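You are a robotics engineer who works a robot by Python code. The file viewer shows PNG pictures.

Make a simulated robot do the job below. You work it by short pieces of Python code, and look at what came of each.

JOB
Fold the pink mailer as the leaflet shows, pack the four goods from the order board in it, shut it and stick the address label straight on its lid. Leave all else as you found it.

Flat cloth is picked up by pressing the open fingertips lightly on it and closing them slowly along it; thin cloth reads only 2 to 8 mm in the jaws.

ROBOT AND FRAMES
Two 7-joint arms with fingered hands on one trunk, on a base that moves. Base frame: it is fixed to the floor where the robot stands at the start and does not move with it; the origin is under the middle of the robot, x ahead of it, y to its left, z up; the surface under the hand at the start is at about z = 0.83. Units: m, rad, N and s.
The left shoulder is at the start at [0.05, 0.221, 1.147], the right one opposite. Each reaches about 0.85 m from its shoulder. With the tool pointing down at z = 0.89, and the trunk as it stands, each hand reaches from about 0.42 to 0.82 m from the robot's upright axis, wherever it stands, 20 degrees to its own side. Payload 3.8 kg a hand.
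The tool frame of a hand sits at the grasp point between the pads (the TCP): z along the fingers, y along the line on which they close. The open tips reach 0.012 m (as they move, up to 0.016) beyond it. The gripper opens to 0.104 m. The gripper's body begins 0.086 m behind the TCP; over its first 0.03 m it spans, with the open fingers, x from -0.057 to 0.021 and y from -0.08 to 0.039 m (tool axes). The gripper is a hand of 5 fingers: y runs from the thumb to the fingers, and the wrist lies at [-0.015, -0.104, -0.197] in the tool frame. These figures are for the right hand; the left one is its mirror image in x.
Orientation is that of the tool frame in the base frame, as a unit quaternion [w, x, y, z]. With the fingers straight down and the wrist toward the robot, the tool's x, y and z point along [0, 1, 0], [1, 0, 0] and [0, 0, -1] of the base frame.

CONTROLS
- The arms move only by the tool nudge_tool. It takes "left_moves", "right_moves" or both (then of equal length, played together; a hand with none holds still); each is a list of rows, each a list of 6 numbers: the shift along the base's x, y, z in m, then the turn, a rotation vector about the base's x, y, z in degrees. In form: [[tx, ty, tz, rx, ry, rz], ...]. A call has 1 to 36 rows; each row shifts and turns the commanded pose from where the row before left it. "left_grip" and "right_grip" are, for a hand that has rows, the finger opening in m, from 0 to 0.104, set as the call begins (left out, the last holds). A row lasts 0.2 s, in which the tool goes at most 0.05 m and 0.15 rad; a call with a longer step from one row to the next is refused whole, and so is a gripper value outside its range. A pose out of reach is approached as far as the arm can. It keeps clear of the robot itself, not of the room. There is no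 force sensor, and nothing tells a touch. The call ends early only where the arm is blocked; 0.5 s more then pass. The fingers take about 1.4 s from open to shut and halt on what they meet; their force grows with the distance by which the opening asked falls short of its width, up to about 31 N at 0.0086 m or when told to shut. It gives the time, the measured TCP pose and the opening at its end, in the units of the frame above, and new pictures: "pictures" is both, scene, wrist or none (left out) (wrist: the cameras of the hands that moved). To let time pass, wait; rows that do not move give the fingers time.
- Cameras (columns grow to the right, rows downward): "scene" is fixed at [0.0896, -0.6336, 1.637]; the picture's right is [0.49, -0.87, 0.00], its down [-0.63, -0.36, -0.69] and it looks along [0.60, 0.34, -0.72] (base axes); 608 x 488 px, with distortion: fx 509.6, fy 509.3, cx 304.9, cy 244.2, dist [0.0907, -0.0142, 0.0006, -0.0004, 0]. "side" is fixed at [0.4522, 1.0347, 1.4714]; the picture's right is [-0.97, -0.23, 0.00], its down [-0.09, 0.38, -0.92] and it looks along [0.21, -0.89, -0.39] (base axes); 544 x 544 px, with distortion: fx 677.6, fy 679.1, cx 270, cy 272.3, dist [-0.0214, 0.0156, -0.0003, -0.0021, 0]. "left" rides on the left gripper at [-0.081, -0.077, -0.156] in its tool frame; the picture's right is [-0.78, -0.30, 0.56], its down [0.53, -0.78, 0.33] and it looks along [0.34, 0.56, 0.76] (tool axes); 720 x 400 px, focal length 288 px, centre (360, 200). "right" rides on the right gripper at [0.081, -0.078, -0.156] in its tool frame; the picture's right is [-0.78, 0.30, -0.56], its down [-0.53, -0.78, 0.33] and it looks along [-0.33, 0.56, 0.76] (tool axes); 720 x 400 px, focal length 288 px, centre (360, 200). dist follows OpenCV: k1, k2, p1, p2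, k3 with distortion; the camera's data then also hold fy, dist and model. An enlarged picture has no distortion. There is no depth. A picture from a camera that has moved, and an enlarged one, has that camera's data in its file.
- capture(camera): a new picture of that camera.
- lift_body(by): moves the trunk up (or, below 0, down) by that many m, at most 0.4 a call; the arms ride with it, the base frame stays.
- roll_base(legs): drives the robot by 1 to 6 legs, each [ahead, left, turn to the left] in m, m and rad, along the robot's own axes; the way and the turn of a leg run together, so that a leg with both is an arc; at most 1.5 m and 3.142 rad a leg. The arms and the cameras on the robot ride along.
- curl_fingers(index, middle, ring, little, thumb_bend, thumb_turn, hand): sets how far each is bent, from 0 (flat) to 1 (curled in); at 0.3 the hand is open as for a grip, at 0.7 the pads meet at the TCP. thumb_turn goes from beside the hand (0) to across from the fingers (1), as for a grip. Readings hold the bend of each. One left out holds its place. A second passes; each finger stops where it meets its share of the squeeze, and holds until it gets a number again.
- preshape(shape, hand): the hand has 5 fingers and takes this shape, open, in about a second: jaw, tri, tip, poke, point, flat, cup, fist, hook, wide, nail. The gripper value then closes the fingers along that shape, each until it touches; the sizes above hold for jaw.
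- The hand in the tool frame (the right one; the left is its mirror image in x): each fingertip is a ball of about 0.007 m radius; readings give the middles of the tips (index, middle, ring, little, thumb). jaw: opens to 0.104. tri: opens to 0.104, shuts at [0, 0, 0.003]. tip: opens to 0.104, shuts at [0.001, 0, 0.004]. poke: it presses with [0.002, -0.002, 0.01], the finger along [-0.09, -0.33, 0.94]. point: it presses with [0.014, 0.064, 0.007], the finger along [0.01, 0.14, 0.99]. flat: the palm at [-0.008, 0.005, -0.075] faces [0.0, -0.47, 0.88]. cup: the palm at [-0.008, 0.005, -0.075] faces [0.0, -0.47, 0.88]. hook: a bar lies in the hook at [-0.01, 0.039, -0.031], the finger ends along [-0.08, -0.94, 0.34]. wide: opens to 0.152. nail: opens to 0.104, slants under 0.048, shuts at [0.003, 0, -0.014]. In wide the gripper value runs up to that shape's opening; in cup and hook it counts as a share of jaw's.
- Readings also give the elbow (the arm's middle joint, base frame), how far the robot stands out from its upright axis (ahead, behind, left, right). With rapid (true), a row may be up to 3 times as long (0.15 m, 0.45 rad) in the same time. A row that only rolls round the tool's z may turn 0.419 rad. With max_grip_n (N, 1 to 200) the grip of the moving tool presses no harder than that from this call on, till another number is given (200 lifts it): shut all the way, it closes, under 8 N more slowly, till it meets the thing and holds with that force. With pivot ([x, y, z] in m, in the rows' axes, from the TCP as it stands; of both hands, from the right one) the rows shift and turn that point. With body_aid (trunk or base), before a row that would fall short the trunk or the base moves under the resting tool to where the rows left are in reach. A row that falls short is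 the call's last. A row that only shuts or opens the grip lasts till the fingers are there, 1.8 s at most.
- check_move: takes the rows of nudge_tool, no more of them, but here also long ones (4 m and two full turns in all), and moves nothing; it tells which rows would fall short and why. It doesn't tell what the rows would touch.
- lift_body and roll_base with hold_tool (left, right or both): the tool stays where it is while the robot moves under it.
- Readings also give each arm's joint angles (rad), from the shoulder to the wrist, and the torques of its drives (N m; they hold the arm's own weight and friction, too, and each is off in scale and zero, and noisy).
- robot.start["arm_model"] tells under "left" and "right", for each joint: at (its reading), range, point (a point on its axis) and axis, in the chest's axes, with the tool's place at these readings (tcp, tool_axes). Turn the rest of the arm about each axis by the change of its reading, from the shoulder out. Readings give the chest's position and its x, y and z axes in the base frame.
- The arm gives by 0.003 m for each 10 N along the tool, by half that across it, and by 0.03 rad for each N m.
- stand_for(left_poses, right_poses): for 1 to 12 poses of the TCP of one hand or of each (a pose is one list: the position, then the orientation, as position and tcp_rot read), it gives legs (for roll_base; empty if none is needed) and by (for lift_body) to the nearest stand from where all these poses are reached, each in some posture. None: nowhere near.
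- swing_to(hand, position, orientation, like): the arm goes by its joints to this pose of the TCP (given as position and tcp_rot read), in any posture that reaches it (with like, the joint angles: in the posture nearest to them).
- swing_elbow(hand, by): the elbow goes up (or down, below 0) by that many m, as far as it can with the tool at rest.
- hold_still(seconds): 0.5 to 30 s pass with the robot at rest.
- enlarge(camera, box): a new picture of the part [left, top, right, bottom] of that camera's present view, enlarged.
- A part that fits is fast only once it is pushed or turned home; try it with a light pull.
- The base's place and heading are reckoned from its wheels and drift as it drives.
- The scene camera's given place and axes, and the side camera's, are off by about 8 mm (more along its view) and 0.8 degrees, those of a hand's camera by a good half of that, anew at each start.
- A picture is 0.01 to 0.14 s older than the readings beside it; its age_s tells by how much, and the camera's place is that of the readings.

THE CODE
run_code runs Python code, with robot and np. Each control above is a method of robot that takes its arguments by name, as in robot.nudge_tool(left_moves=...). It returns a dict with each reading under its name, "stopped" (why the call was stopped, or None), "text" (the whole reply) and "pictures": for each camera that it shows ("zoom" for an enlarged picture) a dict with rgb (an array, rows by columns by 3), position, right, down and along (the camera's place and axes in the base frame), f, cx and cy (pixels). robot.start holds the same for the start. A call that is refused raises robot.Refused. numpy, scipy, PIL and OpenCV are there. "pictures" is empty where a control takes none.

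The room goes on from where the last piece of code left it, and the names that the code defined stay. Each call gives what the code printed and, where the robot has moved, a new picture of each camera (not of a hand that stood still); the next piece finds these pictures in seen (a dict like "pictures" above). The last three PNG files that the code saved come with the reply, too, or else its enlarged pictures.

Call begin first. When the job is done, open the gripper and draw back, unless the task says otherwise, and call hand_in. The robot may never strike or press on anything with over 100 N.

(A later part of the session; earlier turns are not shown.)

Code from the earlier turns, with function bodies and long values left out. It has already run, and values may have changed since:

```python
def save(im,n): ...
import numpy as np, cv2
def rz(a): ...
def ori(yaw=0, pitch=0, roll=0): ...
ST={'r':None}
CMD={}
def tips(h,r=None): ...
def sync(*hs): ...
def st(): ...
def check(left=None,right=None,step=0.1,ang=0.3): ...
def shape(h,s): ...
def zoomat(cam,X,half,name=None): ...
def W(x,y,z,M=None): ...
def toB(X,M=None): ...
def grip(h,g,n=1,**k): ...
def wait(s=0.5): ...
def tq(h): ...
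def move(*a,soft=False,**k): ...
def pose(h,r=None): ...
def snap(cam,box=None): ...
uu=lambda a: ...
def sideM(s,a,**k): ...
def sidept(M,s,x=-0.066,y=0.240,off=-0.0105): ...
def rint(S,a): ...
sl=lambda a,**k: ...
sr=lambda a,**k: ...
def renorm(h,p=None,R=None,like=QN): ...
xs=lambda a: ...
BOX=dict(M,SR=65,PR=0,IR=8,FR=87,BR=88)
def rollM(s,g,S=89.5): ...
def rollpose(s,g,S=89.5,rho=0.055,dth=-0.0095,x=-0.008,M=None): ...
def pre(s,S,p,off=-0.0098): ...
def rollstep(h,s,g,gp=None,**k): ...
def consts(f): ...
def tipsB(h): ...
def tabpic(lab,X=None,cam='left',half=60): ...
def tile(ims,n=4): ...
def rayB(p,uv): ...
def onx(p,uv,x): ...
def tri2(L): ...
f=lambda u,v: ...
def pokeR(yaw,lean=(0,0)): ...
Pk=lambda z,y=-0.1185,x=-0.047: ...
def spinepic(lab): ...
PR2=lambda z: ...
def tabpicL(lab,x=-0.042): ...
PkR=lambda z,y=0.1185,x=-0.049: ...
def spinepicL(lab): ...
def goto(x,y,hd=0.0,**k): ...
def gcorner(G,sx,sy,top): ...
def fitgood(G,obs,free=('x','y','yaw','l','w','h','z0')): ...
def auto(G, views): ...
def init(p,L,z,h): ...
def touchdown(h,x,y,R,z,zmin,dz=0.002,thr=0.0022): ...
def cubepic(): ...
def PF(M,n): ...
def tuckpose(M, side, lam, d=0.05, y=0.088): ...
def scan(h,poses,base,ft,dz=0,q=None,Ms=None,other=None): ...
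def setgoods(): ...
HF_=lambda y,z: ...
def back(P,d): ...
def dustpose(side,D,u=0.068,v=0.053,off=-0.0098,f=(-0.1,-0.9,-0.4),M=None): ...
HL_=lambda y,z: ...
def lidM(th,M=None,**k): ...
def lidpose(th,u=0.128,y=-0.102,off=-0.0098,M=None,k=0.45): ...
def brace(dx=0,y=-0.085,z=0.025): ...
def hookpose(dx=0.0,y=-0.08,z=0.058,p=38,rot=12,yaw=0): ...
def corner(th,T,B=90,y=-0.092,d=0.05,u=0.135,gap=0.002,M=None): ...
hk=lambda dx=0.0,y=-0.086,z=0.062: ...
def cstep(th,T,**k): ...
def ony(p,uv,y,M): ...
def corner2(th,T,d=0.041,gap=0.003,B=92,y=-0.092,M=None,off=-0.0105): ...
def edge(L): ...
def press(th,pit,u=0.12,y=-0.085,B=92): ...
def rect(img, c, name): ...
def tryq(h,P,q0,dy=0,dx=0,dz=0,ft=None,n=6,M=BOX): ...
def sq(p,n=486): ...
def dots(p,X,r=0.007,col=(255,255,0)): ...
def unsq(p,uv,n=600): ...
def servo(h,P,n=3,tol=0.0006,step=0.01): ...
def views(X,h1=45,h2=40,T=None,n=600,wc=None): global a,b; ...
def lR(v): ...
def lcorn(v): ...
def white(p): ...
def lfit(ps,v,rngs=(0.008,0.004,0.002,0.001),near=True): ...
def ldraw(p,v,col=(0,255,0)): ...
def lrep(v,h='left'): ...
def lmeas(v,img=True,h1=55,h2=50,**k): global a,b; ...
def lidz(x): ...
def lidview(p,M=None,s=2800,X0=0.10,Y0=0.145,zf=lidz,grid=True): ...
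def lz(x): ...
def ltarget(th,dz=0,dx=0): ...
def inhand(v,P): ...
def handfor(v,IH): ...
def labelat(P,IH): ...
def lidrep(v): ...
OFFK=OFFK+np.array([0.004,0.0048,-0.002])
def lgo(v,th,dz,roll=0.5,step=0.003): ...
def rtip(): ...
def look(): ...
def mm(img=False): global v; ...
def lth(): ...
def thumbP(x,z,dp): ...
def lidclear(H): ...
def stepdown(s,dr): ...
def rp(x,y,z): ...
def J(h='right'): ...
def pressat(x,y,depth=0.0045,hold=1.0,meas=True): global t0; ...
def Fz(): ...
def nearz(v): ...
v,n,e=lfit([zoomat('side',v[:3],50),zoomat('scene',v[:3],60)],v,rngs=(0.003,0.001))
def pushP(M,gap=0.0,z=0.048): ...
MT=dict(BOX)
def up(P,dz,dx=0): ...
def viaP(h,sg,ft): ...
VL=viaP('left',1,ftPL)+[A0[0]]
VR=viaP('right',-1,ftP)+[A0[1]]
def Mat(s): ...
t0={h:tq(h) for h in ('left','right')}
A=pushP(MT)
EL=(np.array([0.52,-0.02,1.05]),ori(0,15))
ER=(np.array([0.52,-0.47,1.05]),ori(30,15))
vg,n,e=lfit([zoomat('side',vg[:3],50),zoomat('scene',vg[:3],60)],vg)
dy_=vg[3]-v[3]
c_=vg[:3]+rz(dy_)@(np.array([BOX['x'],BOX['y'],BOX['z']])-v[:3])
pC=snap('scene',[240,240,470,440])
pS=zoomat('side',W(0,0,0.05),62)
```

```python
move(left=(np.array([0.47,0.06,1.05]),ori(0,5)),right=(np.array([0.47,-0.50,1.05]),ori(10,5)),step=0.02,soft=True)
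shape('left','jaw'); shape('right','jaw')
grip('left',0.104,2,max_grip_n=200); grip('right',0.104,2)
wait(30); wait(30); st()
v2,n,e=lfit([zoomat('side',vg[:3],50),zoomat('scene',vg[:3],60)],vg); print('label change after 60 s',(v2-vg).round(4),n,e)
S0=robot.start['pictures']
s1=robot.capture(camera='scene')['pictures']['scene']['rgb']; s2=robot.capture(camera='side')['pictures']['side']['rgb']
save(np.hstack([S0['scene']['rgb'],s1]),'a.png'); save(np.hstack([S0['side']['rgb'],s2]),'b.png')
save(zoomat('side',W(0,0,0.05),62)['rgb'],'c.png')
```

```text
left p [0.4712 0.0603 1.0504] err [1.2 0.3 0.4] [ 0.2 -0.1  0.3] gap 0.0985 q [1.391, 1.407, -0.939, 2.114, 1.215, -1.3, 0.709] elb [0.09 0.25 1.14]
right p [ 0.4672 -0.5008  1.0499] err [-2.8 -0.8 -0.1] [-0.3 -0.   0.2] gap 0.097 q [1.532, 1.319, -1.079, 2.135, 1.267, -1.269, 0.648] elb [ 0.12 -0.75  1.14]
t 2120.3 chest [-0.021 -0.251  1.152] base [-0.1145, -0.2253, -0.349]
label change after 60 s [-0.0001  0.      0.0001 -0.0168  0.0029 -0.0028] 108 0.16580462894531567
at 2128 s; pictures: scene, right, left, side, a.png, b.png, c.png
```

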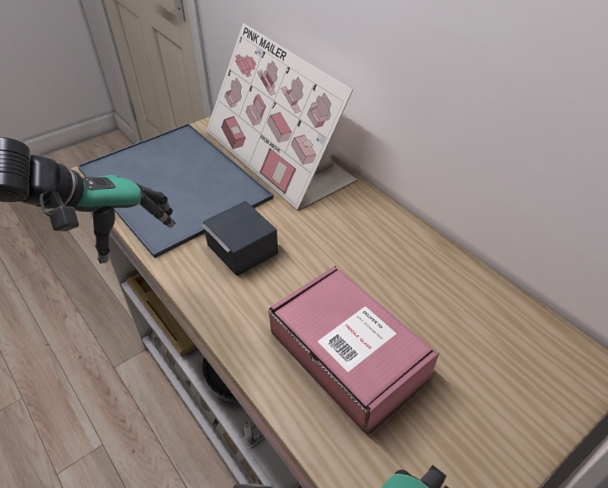

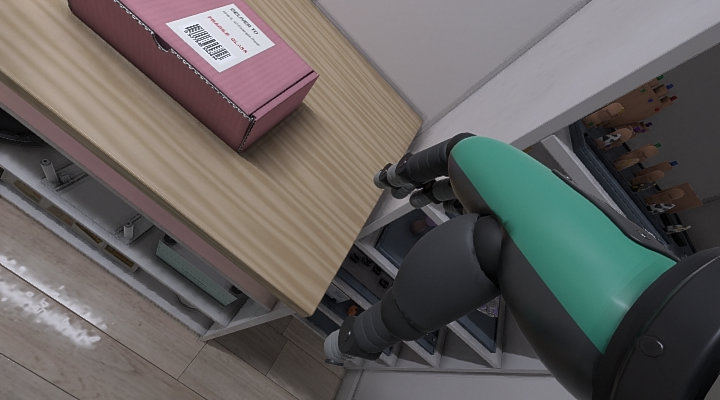

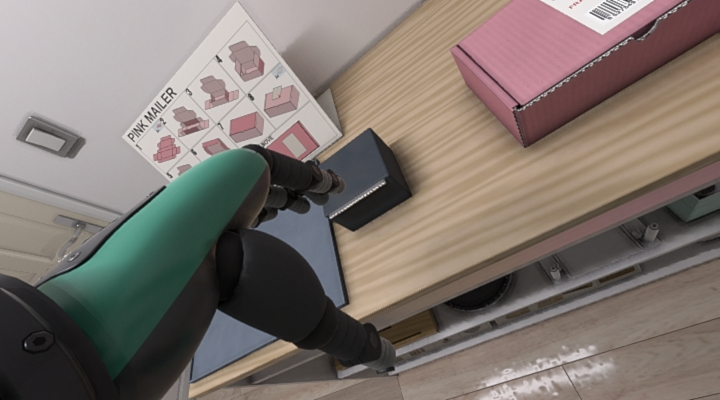

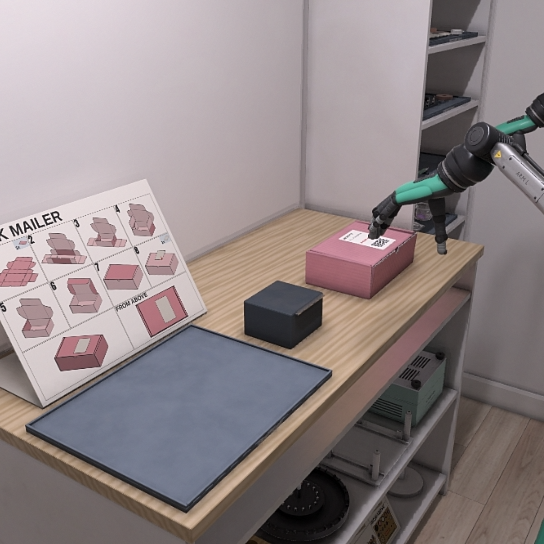

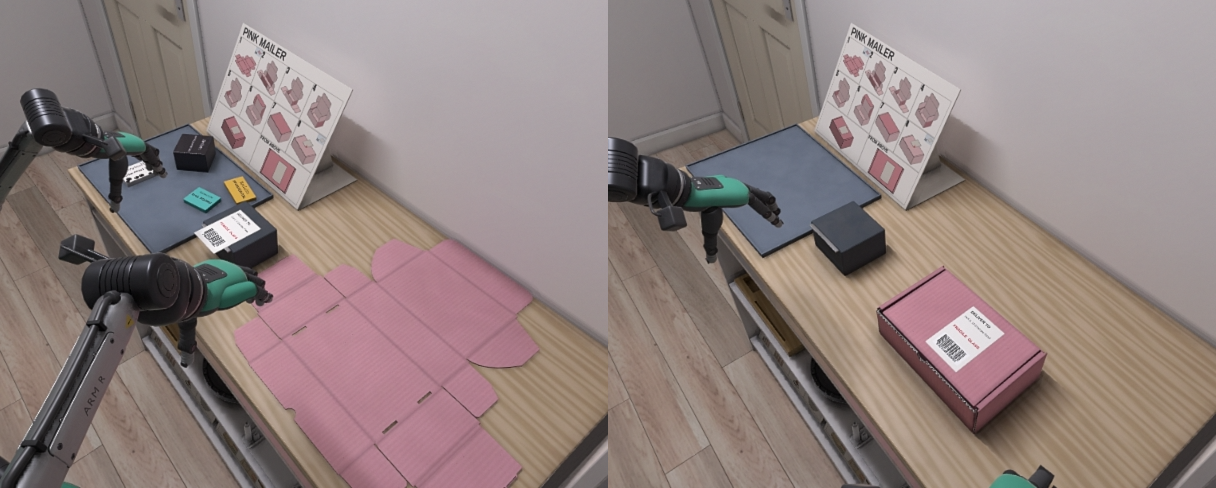

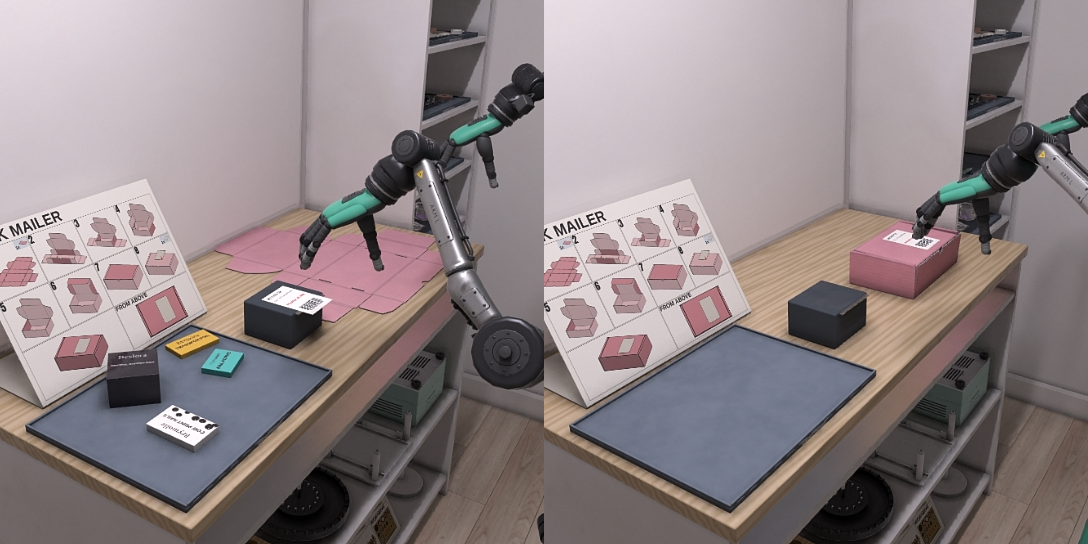

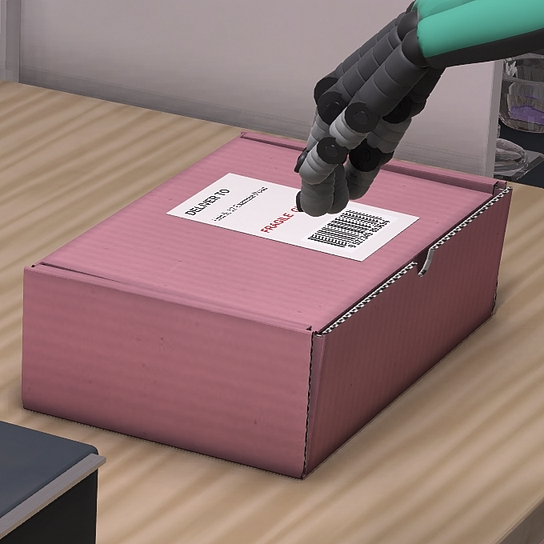

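Request:
hand_in()

```text
Handed in.
```

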